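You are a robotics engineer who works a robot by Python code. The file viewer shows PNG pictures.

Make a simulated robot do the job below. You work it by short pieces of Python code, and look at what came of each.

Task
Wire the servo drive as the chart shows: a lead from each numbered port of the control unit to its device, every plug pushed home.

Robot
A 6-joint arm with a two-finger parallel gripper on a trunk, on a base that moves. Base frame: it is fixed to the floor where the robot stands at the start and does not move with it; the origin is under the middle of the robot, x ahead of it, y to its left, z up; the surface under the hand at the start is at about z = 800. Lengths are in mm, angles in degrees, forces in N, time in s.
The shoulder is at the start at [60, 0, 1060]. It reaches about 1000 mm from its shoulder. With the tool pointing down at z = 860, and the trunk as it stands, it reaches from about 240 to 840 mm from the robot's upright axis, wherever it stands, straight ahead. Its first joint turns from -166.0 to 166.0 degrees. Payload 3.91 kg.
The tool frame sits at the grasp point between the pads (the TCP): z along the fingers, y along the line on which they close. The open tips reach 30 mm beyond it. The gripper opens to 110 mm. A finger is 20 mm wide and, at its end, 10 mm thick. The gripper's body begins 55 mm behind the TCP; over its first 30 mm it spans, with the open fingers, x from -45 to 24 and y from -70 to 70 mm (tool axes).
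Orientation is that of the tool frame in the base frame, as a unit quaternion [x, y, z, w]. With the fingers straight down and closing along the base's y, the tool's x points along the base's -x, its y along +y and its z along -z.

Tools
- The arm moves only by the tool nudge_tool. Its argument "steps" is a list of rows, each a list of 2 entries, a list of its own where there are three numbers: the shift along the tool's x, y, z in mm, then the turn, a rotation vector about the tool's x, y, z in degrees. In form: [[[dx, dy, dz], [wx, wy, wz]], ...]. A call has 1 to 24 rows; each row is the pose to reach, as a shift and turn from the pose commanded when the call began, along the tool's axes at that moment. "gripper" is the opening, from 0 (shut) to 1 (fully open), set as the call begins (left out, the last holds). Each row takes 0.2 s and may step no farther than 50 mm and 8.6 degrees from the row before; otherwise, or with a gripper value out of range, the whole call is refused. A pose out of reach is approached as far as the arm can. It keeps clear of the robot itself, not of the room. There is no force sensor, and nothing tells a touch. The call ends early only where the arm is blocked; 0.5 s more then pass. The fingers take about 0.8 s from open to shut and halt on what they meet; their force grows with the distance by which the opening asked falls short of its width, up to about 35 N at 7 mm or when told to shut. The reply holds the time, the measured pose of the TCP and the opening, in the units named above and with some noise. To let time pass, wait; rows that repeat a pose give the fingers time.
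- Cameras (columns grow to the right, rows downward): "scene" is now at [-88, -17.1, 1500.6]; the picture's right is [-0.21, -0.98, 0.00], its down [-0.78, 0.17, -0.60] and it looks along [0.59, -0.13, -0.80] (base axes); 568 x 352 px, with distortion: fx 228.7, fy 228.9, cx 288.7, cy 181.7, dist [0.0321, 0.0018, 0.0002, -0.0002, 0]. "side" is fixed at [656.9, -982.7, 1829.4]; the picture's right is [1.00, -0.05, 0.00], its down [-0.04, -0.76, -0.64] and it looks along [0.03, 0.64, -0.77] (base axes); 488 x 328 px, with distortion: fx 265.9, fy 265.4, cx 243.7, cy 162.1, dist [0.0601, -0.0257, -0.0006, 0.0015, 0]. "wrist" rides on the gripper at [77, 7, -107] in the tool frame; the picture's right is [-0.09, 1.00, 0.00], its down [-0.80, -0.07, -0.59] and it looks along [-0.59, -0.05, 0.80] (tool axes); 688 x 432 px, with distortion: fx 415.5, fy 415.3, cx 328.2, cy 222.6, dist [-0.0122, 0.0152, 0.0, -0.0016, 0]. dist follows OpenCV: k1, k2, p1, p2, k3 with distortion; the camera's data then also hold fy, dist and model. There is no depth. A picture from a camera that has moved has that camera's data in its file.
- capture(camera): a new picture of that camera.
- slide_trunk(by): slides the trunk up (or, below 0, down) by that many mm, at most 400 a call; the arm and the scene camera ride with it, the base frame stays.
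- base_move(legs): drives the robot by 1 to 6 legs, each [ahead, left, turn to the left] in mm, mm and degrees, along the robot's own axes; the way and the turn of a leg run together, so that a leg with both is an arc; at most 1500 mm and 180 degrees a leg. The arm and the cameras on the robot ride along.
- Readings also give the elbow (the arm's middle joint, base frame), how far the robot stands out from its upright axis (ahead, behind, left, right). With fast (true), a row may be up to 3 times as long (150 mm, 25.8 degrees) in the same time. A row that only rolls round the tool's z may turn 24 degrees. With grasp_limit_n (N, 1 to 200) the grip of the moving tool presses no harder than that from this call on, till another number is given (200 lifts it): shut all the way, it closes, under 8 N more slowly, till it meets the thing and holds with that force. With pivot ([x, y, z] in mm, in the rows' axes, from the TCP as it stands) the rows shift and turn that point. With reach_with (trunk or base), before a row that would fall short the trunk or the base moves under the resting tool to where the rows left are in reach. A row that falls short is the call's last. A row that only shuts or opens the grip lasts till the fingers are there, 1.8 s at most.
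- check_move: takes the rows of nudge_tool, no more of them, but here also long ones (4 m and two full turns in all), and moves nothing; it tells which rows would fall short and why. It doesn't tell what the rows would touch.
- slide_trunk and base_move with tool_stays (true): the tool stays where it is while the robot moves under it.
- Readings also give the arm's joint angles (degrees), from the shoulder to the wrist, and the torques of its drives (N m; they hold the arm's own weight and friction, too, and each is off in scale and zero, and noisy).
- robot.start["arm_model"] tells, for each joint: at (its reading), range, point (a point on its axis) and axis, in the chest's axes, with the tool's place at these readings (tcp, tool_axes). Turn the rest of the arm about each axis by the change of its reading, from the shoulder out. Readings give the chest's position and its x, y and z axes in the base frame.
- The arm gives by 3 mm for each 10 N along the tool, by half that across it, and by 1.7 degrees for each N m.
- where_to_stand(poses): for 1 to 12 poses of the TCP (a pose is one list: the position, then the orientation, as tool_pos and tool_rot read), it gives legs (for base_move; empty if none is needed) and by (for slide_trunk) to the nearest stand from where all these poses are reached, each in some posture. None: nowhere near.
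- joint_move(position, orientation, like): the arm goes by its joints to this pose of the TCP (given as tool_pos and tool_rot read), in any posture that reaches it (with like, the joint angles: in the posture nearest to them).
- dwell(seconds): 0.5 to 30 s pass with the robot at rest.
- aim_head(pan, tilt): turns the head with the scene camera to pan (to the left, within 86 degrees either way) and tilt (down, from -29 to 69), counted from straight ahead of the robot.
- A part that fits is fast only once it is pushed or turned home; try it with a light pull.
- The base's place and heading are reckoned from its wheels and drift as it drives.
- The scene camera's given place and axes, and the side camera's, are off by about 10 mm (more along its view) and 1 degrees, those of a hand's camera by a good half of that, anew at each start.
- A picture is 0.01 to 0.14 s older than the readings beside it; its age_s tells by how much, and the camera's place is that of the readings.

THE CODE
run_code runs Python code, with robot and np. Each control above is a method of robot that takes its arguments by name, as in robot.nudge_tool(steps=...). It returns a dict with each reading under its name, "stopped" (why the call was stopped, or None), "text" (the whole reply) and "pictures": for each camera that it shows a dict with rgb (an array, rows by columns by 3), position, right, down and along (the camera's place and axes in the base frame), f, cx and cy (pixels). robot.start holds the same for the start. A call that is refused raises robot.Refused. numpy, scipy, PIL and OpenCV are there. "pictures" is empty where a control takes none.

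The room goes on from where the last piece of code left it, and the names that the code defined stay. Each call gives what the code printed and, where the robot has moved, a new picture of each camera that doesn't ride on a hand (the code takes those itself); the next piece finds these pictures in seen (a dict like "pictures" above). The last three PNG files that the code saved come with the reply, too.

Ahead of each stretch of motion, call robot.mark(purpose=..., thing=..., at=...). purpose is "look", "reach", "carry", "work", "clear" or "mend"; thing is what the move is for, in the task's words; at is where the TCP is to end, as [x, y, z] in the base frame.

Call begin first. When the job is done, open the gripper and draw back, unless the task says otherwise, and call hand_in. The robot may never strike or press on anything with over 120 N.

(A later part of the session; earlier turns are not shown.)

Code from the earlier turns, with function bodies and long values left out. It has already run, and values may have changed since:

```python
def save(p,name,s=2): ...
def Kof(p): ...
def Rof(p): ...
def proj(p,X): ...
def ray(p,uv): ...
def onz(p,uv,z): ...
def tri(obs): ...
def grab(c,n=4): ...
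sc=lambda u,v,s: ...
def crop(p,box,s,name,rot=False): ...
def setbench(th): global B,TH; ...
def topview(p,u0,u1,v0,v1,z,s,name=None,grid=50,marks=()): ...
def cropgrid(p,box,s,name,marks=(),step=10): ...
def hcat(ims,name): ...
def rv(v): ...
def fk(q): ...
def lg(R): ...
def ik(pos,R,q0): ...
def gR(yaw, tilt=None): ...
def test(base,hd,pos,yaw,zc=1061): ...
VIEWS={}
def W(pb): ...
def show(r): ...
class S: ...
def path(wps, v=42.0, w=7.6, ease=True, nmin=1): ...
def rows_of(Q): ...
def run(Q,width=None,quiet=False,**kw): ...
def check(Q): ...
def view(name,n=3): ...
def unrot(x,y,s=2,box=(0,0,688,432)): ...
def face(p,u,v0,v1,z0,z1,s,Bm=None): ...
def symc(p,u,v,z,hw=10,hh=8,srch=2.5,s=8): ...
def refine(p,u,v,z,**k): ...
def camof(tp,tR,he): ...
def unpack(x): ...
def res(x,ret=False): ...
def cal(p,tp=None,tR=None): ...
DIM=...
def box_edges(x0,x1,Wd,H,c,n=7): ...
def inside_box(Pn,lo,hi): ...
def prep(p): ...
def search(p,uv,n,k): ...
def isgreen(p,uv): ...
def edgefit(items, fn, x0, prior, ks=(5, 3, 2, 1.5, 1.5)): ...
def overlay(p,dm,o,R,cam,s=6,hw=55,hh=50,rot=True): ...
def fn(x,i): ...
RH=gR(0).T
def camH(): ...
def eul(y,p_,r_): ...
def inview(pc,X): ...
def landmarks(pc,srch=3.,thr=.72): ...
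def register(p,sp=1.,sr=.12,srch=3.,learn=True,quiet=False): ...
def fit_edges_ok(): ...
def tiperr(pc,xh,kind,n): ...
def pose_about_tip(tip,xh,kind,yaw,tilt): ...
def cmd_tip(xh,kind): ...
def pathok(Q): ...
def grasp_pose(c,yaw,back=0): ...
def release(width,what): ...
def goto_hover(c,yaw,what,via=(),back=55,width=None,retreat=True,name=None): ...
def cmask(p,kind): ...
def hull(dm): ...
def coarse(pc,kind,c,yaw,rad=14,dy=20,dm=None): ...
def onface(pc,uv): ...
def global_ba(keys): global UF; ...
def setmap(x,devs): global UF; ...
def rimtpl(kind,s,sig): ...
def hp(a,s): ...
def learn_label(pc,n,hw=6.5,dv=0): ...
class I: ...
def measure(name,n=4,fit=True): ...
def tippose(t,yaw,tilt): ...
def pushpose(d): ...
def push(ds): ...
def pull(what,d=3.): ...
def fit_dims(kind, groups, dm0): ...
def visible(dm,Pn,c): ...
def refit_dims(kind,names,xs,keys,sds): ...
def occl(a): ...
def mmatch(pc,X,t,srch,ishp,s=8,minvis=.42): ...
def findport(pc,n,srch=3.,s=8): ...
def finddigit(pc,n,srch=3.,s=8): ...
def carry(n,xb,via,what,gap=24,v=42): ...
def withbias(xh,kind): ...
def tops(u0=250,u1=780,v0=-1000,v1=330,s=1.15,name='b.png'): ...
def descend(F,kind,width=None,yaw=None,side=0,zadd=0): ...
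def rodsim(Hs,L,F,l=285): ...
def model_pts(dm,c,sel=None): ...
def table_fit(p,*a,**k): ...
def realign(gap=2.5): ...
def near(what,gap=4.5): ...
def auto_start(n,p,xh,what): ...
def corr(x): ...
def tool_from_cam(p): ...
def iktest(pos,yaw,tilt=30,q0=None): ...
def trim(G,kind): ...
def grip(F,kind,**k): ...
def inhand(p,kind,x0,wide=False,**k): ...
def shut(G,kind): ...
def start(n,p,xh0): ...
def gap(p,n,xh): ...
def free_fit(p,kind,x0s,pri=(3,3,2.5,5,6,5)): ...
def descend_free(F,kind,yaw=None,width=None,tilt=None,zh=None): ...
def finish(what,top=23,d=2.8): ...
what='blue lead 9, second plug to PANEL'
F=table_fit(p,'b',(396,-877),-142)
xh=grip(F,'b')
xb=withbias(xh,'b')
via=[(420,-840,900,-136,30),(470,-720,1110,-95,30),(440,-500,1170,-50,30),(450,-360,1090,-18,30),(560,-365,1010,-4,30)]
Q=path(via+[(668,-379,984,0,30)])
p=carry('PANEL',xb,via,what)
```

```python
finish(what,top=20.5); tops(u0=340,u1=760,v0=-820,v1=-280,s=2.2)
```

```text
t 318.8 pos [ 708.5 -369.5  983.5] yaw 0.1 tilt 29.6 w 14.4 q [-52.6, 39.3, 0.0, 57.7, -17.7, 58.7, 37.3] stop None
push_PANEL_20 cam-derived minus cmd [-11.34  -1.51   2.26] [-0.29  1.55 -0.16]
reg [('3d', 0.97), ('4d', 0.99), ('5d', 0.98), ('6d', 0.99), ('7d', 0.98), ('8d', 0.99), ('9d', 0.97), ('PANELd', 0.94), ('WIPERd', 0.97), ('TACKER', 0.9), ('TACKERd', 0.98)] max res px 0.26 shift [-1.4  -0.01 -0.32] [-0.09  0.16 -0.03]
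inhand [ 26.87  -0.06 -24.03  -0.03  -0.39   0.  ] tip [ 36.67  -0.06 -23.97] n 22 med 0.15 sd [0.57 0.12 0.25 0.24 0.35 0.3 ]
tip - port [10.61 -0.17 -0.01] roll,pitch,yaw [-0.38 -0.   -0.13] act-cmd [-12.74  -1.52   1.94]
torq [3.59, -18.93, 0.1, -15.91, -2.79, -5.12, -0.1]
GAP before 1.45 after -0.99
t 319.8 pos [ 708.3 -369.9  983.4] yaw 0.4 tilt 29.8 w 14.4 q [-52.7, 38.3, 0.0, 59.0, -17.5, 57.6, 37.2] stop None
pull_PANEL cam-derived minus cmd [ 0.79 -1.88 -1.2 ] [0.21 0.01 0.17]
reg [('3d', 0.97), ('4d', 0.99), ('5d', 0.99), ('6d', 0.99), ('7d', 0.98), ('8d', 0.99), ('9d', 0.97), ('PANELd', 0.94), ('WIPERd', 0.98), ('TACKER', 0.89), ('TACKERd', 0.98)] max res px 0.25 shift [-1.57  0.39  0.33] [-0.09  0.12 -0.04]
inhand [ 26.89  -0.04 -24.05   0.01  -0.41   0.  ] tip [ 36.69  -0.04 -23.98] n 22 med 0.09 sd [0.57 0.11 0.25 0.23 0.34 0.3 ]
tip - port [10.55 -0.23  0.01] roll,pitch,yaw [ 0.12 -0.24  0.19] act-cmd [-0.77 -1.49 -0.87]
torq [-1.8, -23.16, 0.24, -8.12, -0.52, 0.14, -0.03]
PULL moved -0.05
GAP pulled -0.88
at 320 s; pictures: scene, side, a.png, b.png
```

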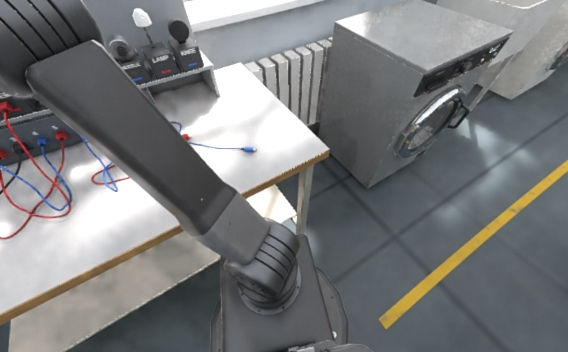

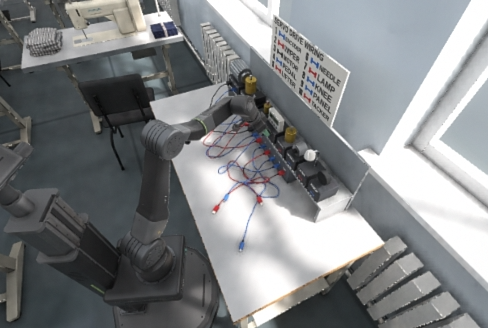

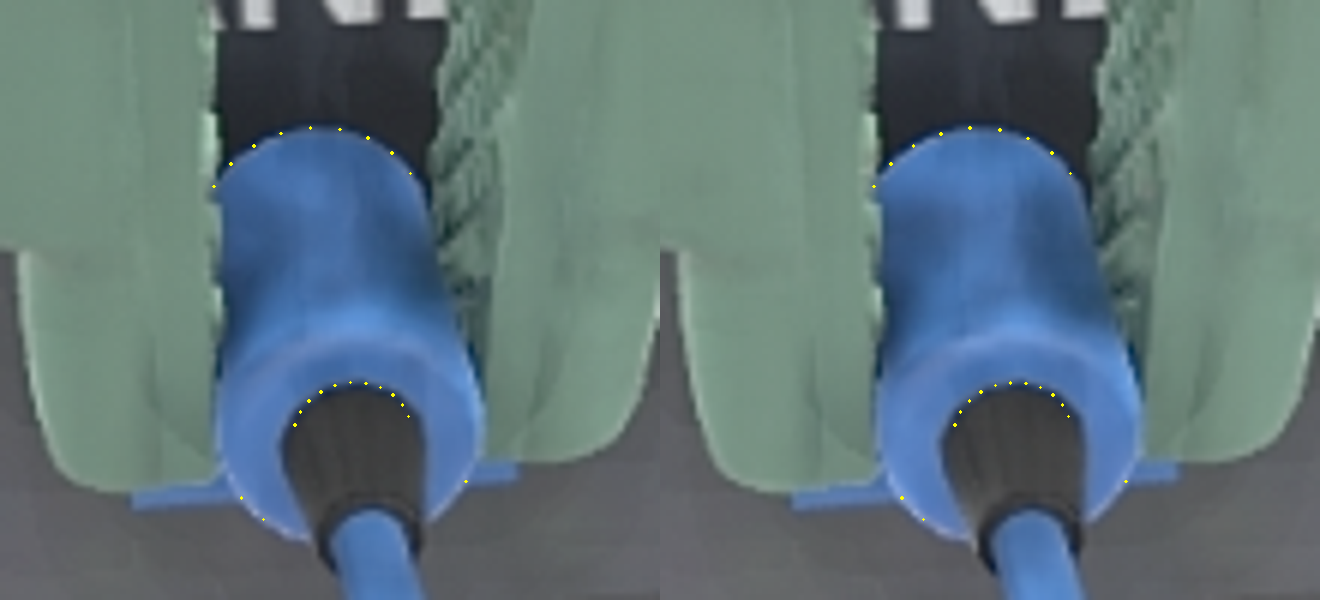

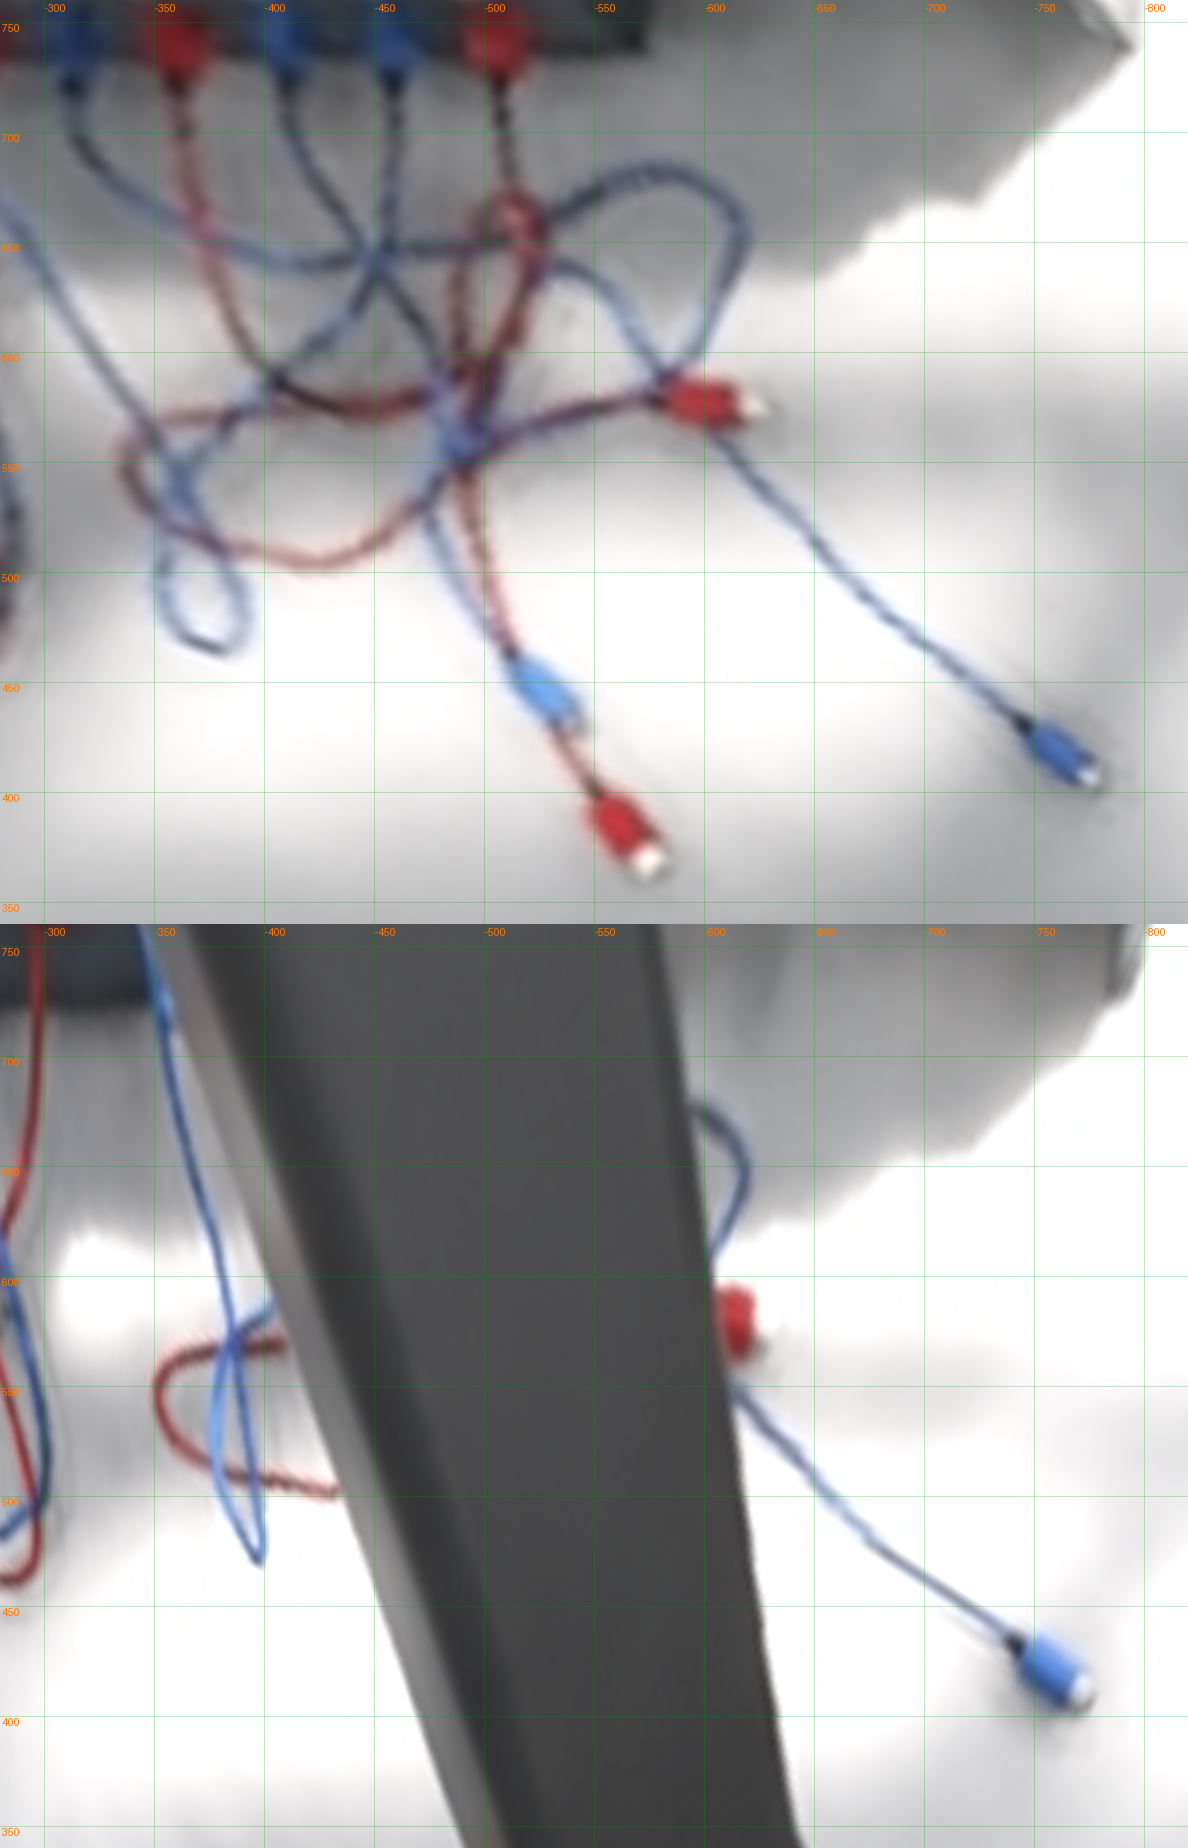

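```python
release(23,what)
what='red lead 10, second plug to TACKER'
p=goto_hover((576,-603),-95,what,via=[(625,-490,1015,-45,30),(588,-545,945,-86,30)],back=62,width=27,name='hovR2n')
crop(p,(0,0,688,432),2,'b.png',True)
print(DIM)
```

```text
rows 16 end q [-46.  38.  78. -26.  81. 128.] margin [109.  80.  56. 133.  31.  44.] minJ5 60 OK
t 324.2 pos [ 580.  -553.3  883. ] yaw -94.9 tilt 30.1 w 26.5 q [-46.0, 37.8, 0.0, 78.5, -26.0, 81.0, 127.7] stop None
hovR2n cam-derived minus cmd [-0.18 -2.48 -2.85] [-0.01  0.28 -0.03]
{'k': {'t': 'box', 'L': 26.75, 'W': 22.3, 'H': 15.0, 'Lt': 9.9, 'Wt': 16.05, 'Ht': 8.15}, 'r': {'t': 'box', 'L': np.float64(27.182077554606778), 'W': np.float64(16.303937378116153), 'H': np.float64(12.846013277409764), 'Lt': 9.7, 'Wt': np.float64(9.923995810042143), 'Ht': np.float64(4.647131409090883), 'rc': np.float64(4.017673226457531), 'nocrease': True}, 'b': {'t': 'cyl', 'L': np.float64(26.96144935304931), 'W': np.float64(15.582077539973417), 'H': np.float64(15.582077539973417), 'Lt': 9.8, 'Wt': 7.85, 'Ht': 7.85, 'rc': np.float64(3.4839213542635177)}}
at 324 s; pictures: scene, side, b.png
```

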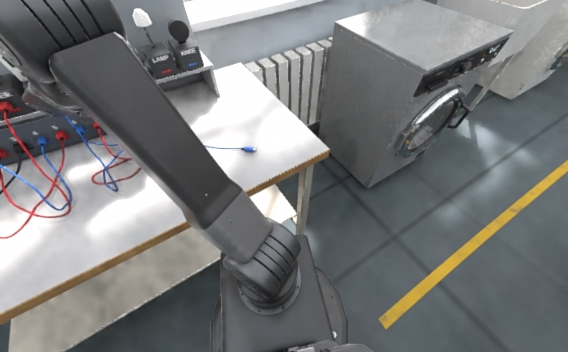

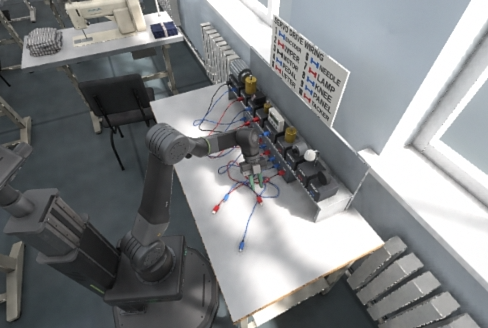

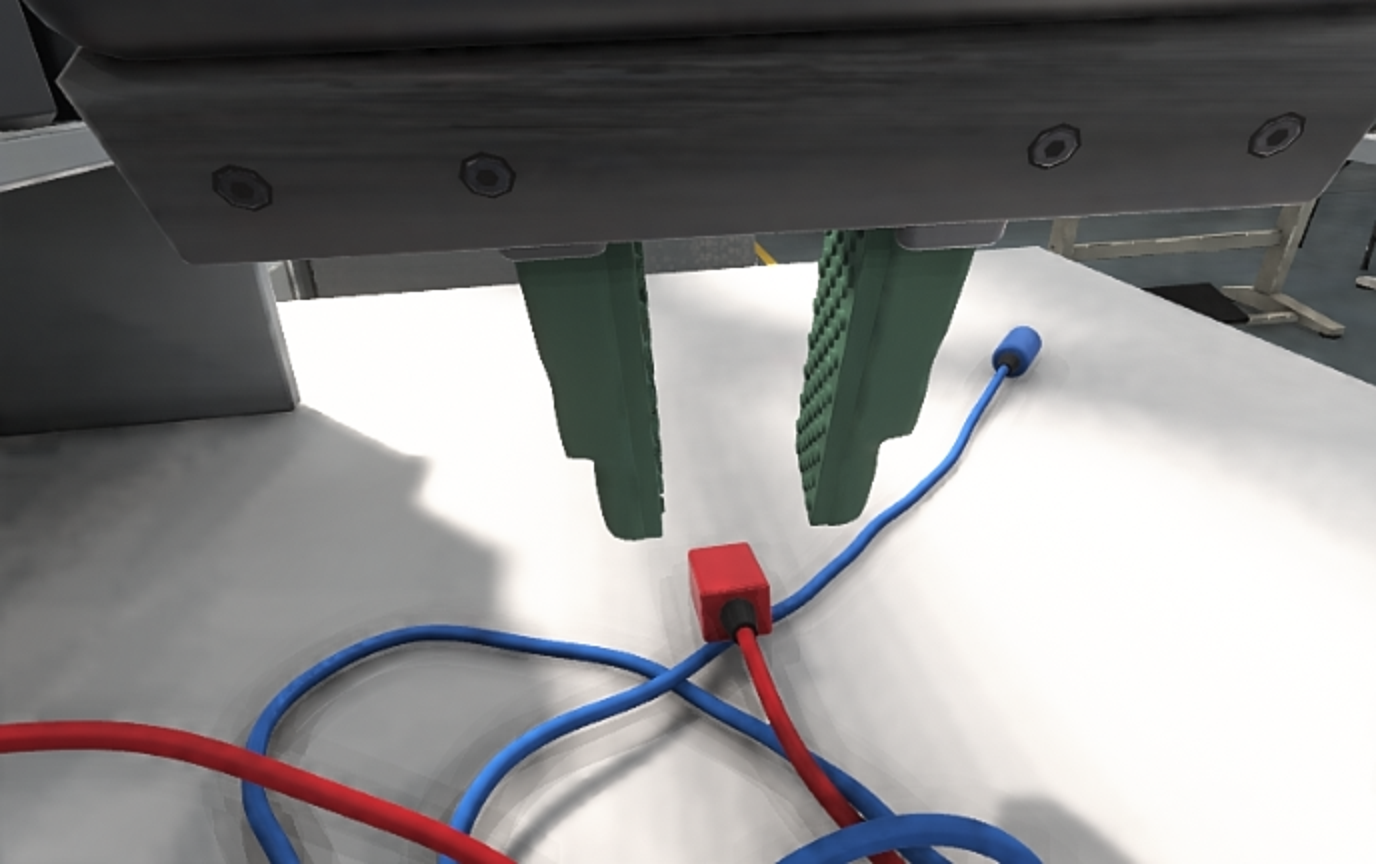

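```python
F=free_fit(p,'r',[(577,-606,z,-93,pt,0) for z in (809,812) for pt in (0,8,15)]+[(577,-600,812,-93,10,0),(577,-612,809,-93,10,0)]); F['im'].save('a.png'); crop(p,(280,230,480,400),6,'b.png',True)
```

```text
[ 576.3 -609.   806.8  -96.5    1.7   -0.1] 40 0.3
[ 576.5 -608.1  808.8  -96.3    4.5    3.2] 37 0.29
[ 576.8 -606.7  808.1  -96.5   16.3    2.4] 30 0.39
[ 576.6 -607.2  810.   -96.3    2.9    1.8] 41 0.3
[ 575.  -608.   810.7  -89.6   10.1    0.4] 52 0.11
[ 576.7 -604.3  814.2  -95.6   14.5    2.4] 41 0.41
[ 576.8 -598.   814.9  -93.2    4.2    5.9] 45 0.46
[ 575.7 -613.7  807.8  -98.4   12.9   -1.6] 36 0.36
best [ 574.98 -607.98  810.73  -89.57   10.06    0.37] [0.16 1.05 0.73 0.33 0.3  0.78]
at 324 s; pictures: a.png, b.png
```

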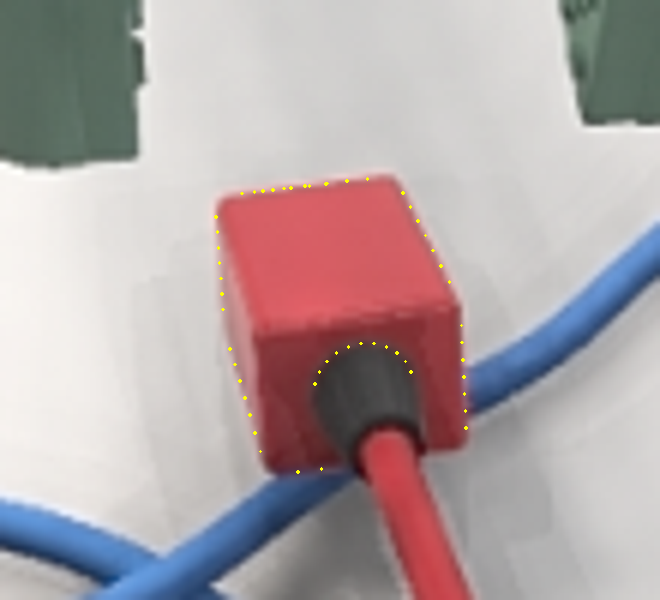

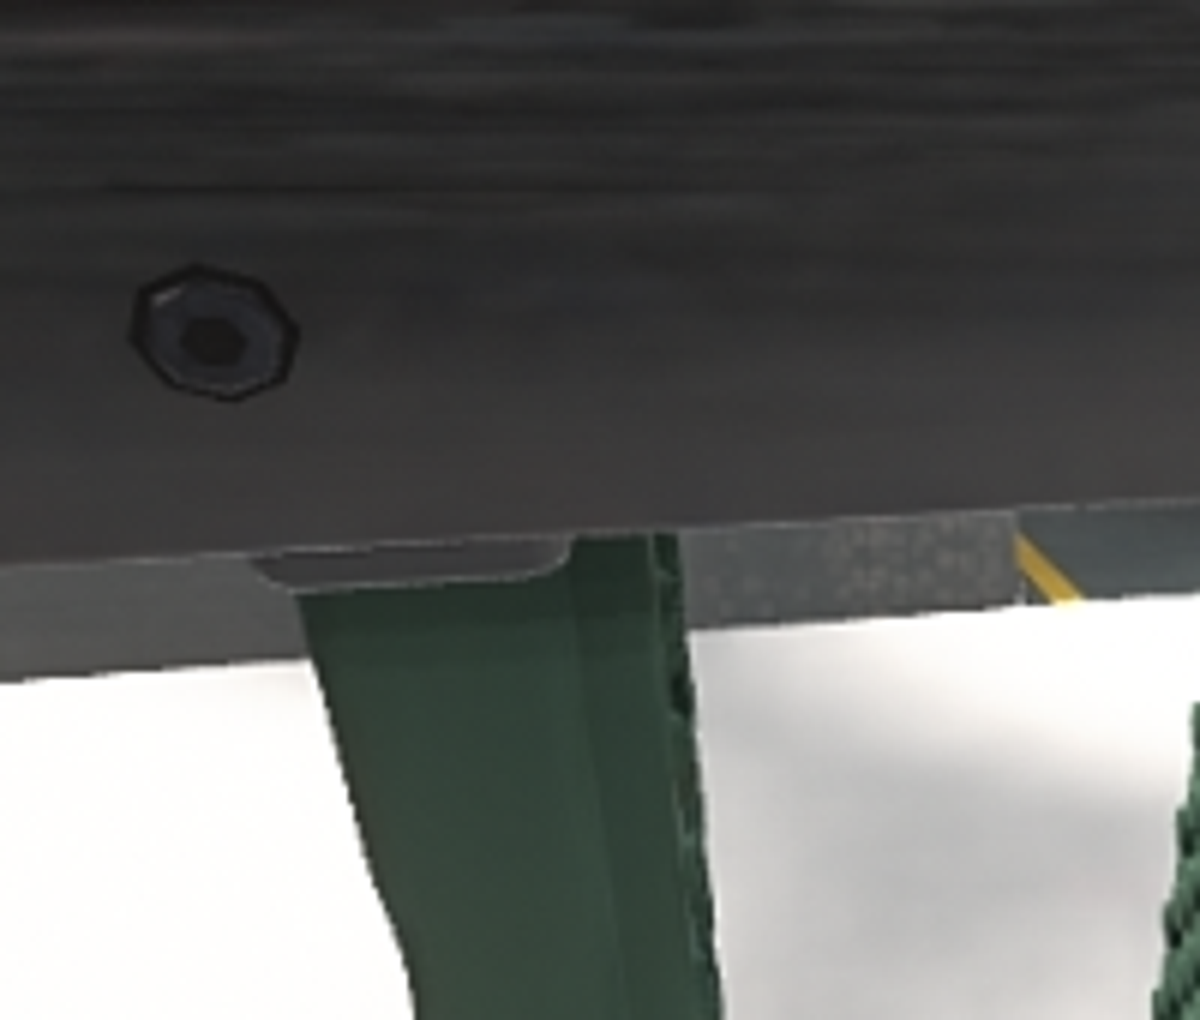

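```python
G=descend_free(F,'r',zh=-26.6); G['im'].save('a.png'); crop(VIEWS[list(VIEWS)[-1]],(0,0,688,432),2,'b.png',True)
```

```text
low corner 7.598772607723959
rows 5 end q [-40.  36.  86. -21.  66. 118.] margin [119.  81.  66. 139.  37.  46.] minJ5 66 OK
t 325.7 pos [ 574.5 -591.5  840.7] yaw -89.3 tilt 19.7 w 26.5 q [-39.7, 35.8, 0.0, 86.1, -20.5, 65.8, 117.5] stop None
op149 cam-derived minus cmd [-1.81 -0.82 -0.16] [0.25 0.19 0.04]
[ 576.2 -606.3  811.2  -89.8   11.1    1.2] 54 0.25
[ 576.  -606.5  811.1  -90.4   11.1   -1. ] 55 0.21
[ 573.3 -608.2  810.5  -88.3   13.4    1. ] 44 0.15
[ 576.2 -607.3  811.3  -89.6   13.8    0.9] 47 0.21
[ 576.2 -606.7  810.9  -89.7   11.     1.4] 54 0.23
best [ 576.05 -606.5   811.08  -90.38   11.06   -1.  ] [0.08 0.5  0.4  0.3  0.26 0.72]
in hand (open) [ 27.02   2.05 -28.19  -0.8    0.75  -0.66]
at 326 s; pictures: scene, side, a.png, b.png
```

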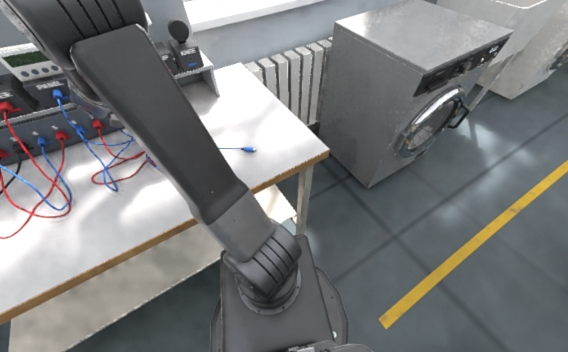

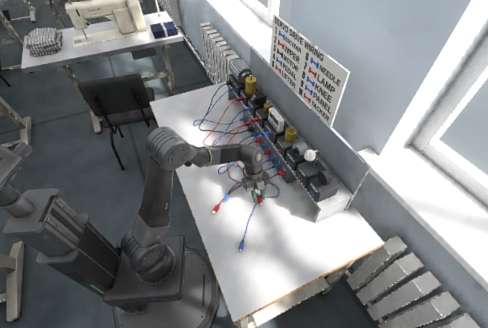

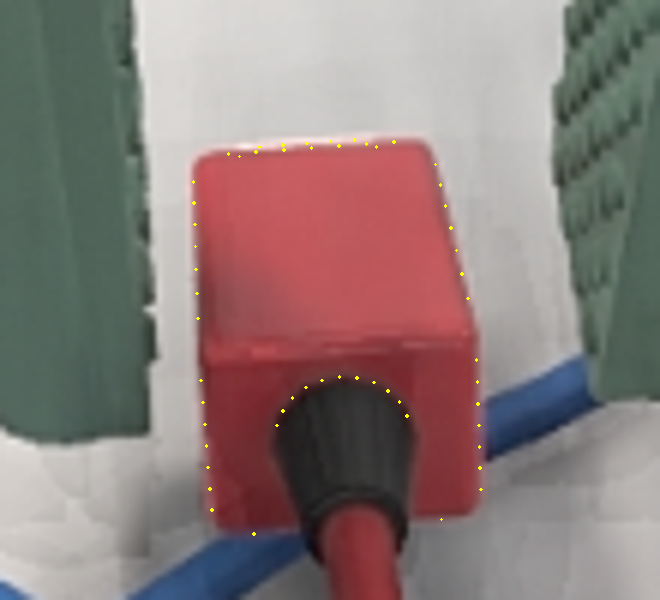

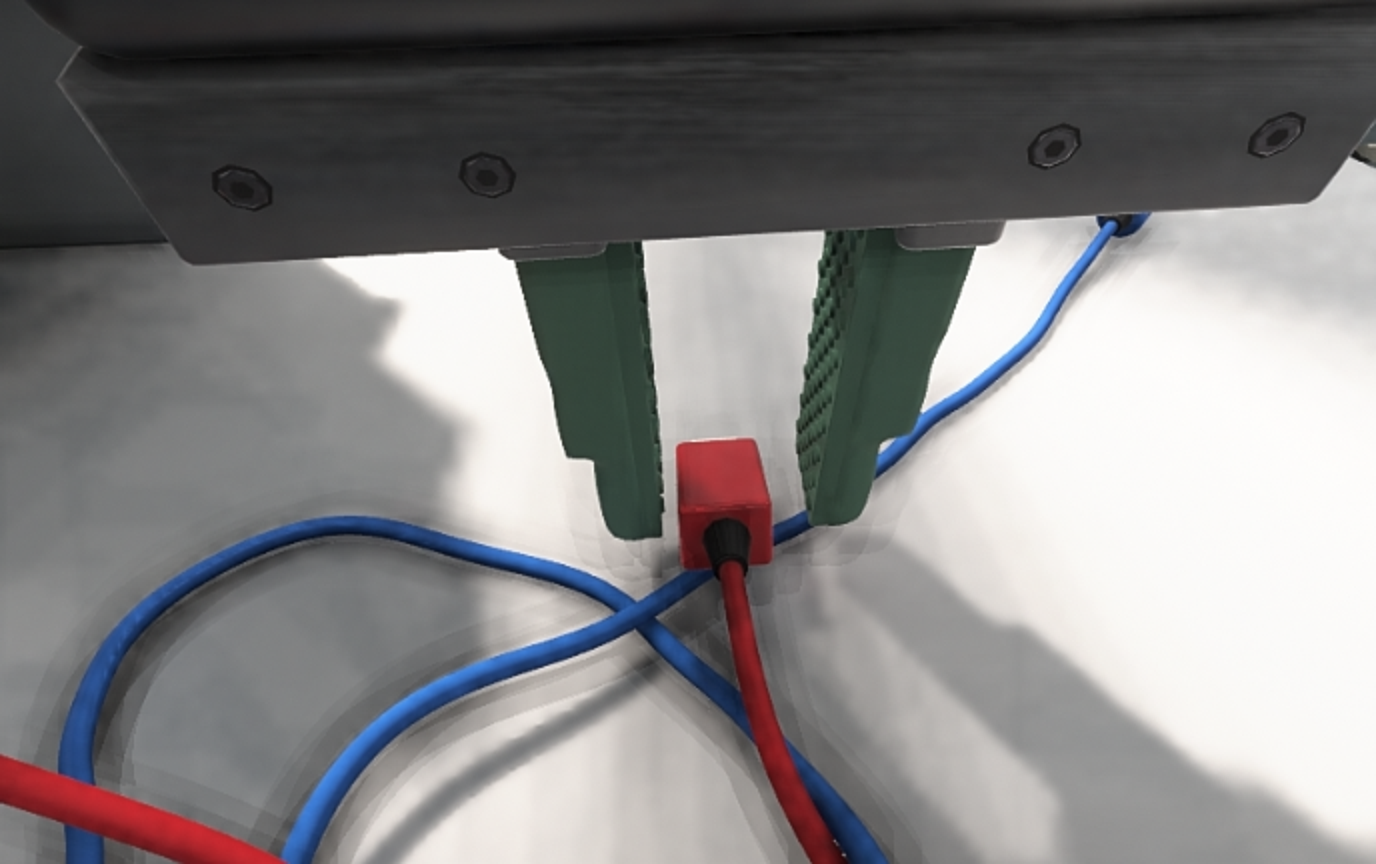

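```python
Rh=S.R@RH; q=S.p+Rh@np.array([-.3,1.6,-2.0]); run([(*q,S.yaw,S.tilt)])
G['H']=G['H']+np.array([.3,-1.6,2.0,0,0,0]); xh,im=shut(G,'r'); im.save('a.png'); crop(VIEWS[list(VIEWS)[-1]],(0,0,688,432),2,'b.png',True)
```

```text
t 326.3 pos [ 574.3 -590.7  840. ] yaw -89.3 tilt 19.7 w 26.5 q [-39.7, 36.1, 0.0, 85.9, -20.5, 65.7, 117.5] stop None
t 327.1 pos [ 574.7 -589.9  838.7] yaw -89.3 tilt 19.7 w 15.6 q [-39.6, 36.2, 0.0, 85.8, -20.6, 65.7, 117.5] stop None
sh150 cam-derived minus cmd [-1.71 -0.78 -0.63] [0.19 0.22 0.12]
inhand [ 27.4   -0.02 -25.75  -0.    -0.41  -0.03] tip [ 37.1   -0.02 -25.68] n 21 med 0.14 sd [0.56 0.17 0.26 0.29 0.31 0.29]
at 327 s; pictures: scene, side, a.png, b.png
```

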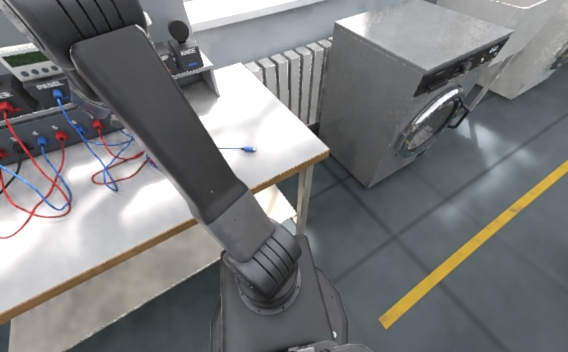

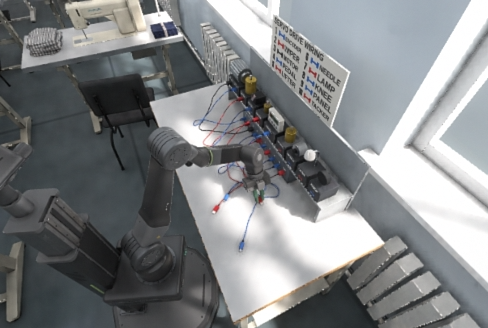

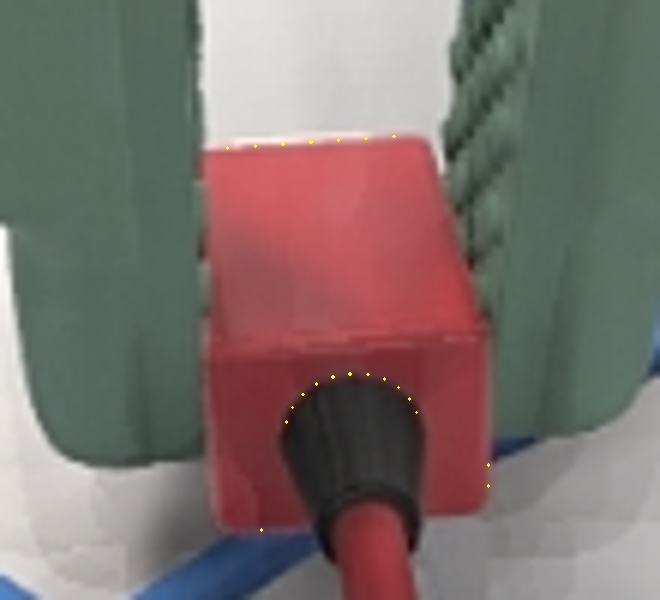

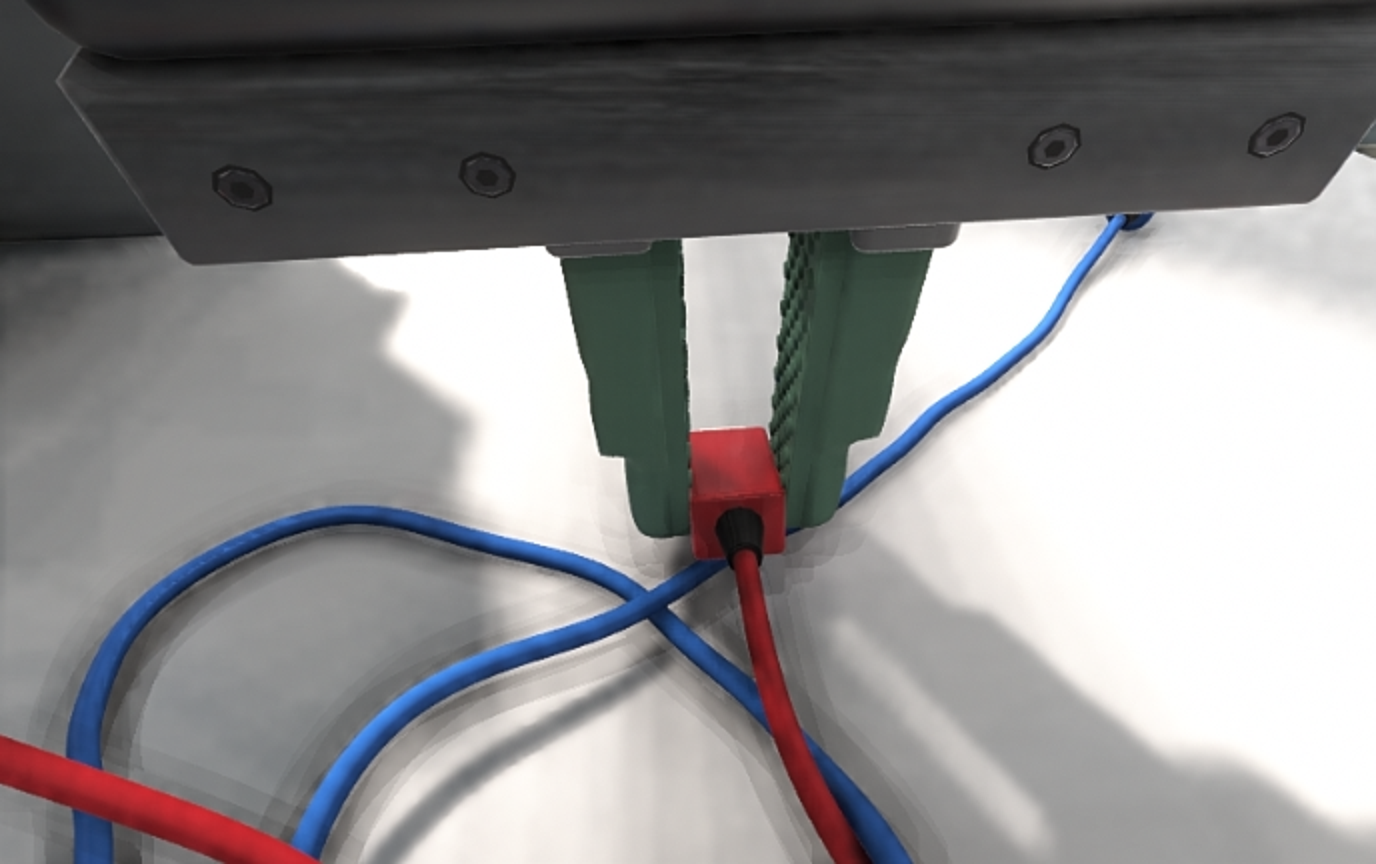

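```python
xb=withbias(xh,'r')
p=carry('TACKER',xb,[(575,-590,872,-85,23),(585,-560,950,-50,29),(605,-502,992,-13,30)],what)
auto_start('TACKER',p,xh,what)
```

```text
rows 14 end q [-45.  29.  73. -15.  51.  30.] margin [116.  83.  65. 132.  45.  55.] minJ5 51 OK
t 330.4 pos [ 670.9 -475.6  984.7] yaw -0.0 tilt 29.6 w 15.6 q [-44.9, 29.1, 0.0, 72.9, -14.6, 51.4, 30.1] stop None
pre_TACKER cam-derived minus cmd [-0.91 -1.05 -0.97] [ 0.02  0.45 -0.23]
reg [('6d', 0.99), ('7d', 0.98), ('8d', 0.99), ('10d', 0.98), ('PANELd', 0.99), ('NEEDLE', 0.94), ('TACKER', 0.93), ('TACKERd', 0.98)] max res px 0.17 shift [-0.53  1.11 -0.45] [-0.05  0.1   0.03]
inhand [ 27.12  -0.09 -25.71   0.    -0.29  -0.08] tip [ 36.82  -0.09 -25.66] n 21 med 0.20 sd [0.56 0.17 0.26 0.29 0.32 0.29]
tip - port [-25.98   0.85  -1.77] roll,pitch,yaw [-0.04  0.26 -0.19] act-cmd [-1.44  0.06 -1.43]
t 331.4 pos [ 692.7 -475.3  985.2] yaw 0.6 tilt 30.4 w 15.6 q [-43.9, 31.5, 0.0, 69.1, -13.8, 51.8, 28.1] stop None
near_TACKER cam-derived minus cmd [-1.11 -0.07 -0.68] [ 0.04 -0.05  0.17]
reg [('5d', 0.99), ('6d', 0.99), ('7d', 0.98), ('8d', 0.99), ('10d', 0.98), ('PANELd', 0.98), ('NEEDLE', 0.94), ('TACKERd', 0.98)] max res px 0.24 shift [-0.01  0.35  0.19] [0.02 0.19 0.04]
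inhand [ 26.89  -0.07 -25.63  -0.01  -0.17  -0.13] tip [ 36.59  -0.08 -25.6 ] n 21 med 0.23 sd [0.55 0.17 0.26 0.29 0.32 0.29]
tip - port [-3.6   0.57  0.28] roll,pitch,yaw [ 0.06 -0.41  0.31] act-cmd [-1.12  0.28 -0.48]
torq [0.25, -21.12, 0.31, -9.69, -1.1, -0.44, -0.08]
tip - port [-3.83  0.59  0.34] roll,pitch,yaw [ 0.06 -0.28  0.31] act-cmd [-1.12  0.28 -0.48]
t 334.0 pos [ 702.6 -477.2  985.5] yaw 0.4 tilt 30.0 w 15.6 q [-43.2, 32.9, 0.0, 66.8, -13.0, 52.8, 27.1] stop None
push_TACKER_11 cam-derived minus cmd [-5.61 -1.47  1.27] [0.24 0.8  0.03]
reg [('5d', 0.99), ('6d', 0.99), ('7d', 0.98), ('8d', 0.99), ('10d', 0.98), ('PANELd', 0.98), ('NEEDLE', 0.92), ('TACKERd', 0.97)] max res px 0.20 shift [-0.53  1.26 -0.36] [-0.01  0.11 -0.  ]
inhand [ 26.7   -0.12 -25.41  -0.02  -0.48  -0.17] tip [ 36.4   -0.13 -25.33] n 21 med 0.12 sd [0.56 0.17 0.26 0.29 0.31 0.29]
tip - port [ 5.63 -0.35 -0.09] roll,pitch,yaw [0.23 0.05 0.12] act-cmd [-6.14 -0.2   0.91]
torq [3.45, -19.03, 0.38, -11.41, -2.35, -2.12, -0.04]
at 334 s; pictures: scene, side, b.png, a.png
```

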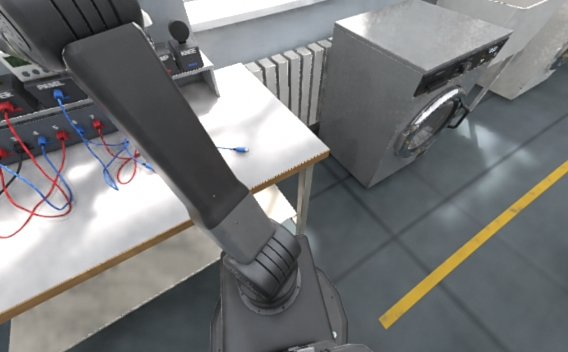

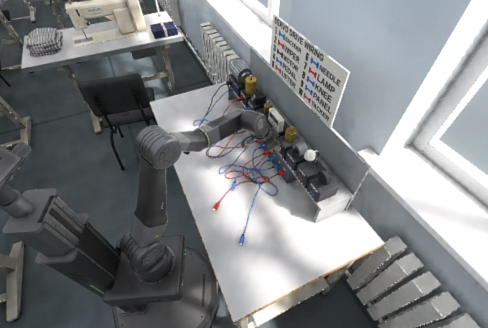

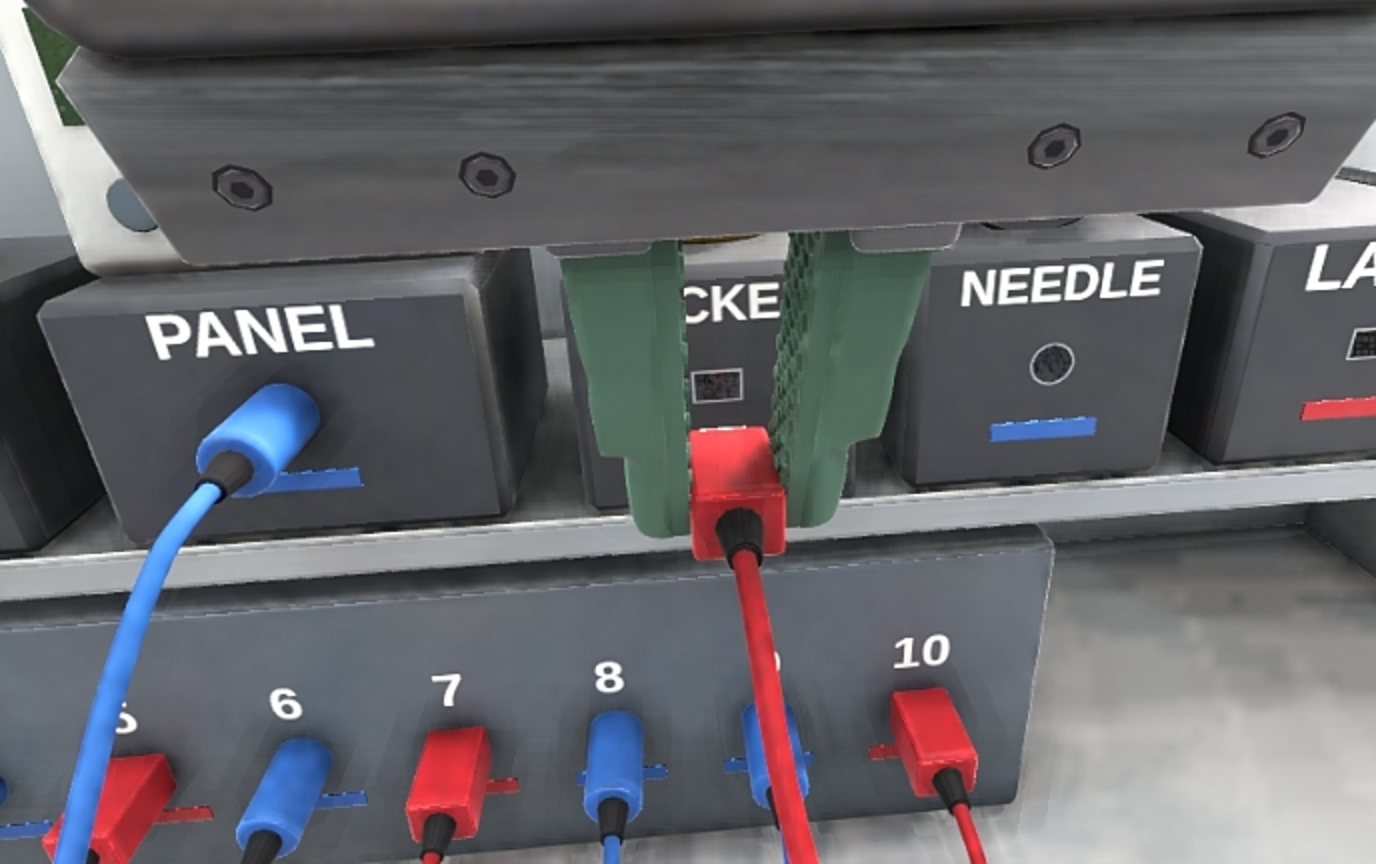

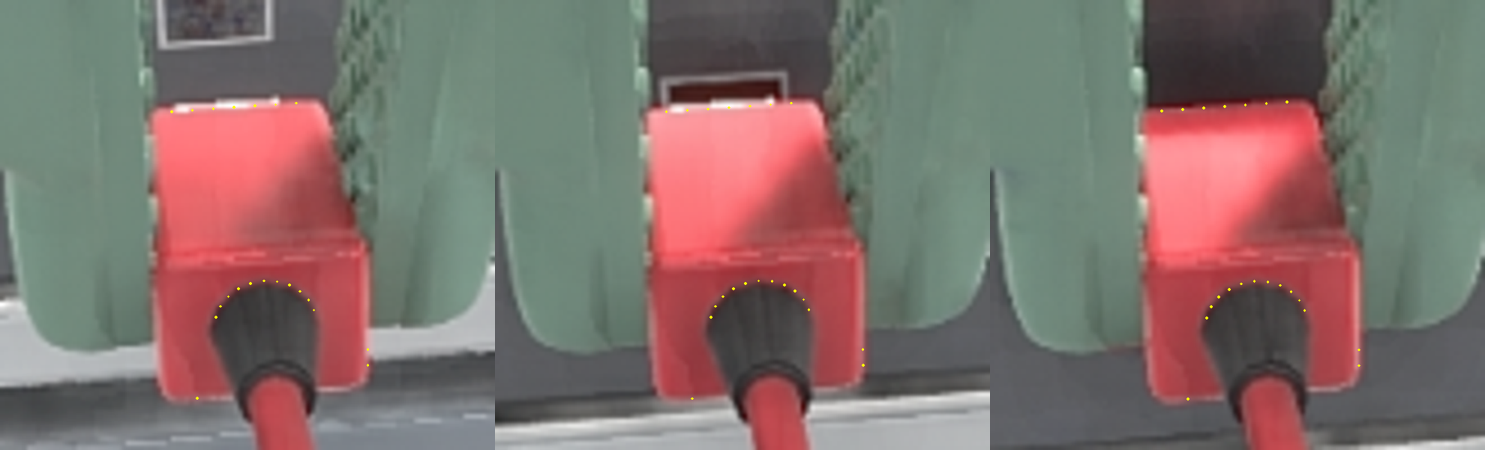

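```python
finish(what,top=22.5,d=2.6); tops(u0=340,u1=760,v0=-820,v1=-280,s=2.2)
```

```text
t 334.9 pos [ 706.4 -475.6  984.5] yaw 0.1 tilt 29.6 w 15.6 q [-43.1, 33.9, 0.0, 65.4, -12.8, 53.6, 26.9] stop None
push_TACKER_22 cam-derived minus cmd [-13.06  -0.41   1.39] [0.14 1.92 0.01]
reg [('5d', 0.99), ('6d', 0.99), ('7d', 0.99), ('8d', 0.99), ('10d', 0.98), ('PANELd', 0.98), ('NEEDLE', 0.93), ('TACKERd', 0.96)] max res px 0.26 shift [-0.08  0.15  1.36] [-0.01  0.14 -0.09]
inhand [ 26.79  -0.1  -25.39  -0.02  -0.68  -0.15] tip [ 36.49  -0.11 -25.27] n 20 med 0.11 sd [0.57 0.17 0.26 0.29 0.31 0.29]
tip - port [ 9.61 -0.32 -0.11] roll,pitch,yaw [0.13 0.36 0.01] act-cmd [-13.14  -0.26   2.75]
torq [5.48, -16.55, 0.26, -16.26, -3.37, -5.3, -0.21]
GAP before 3.80 after -0.40
t 335.9 pos [ 705.8 -475.9  984.2] yaw 0.2 tilt 30.3 w 15.6 q [-43.2, 32.8, 0.0, 67.0, -13.2, 52.1, 27.3] stop None
pull_TACKER cam-derived minus cmd [ 1.   -0.02 -1.  ] [ 0.52 -0.48  0.03]
reg [('5d', 0.98), ('6d', 0.98), ('7d', 0.98), ('8d', 0.99), ('10d', 0.98), ('PANELd', 0.98), ('NEEDLE', 0.93), ('TACKERd', 0.97)] max res px 0.24 shift [0.07 0.21 0.36] [-0.13  0.23  0.04]
inhand [ 26.75  -0.13 -25.36  -0.02  -0.63  -0.17] tip [ 36.45  -0.13 -25.26] n 21 med 0.09 sd [0.56 0.17 0.26 0.29 0.31 0.29]
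tip - port [ 9.38 -0.36 -0.01] roll,pitch,yaw [ 0.39 -0.39  0.17] act-cmd [ 1.07  0.18 -0.64]
torq [1.95, -22.48, 0.37, -7.22, -1.16, 1.21, -0.04]
PULL moved -0.23
GAP pulled -0.05
at 336 s; pictures: scene, side, a.png, b.png
```

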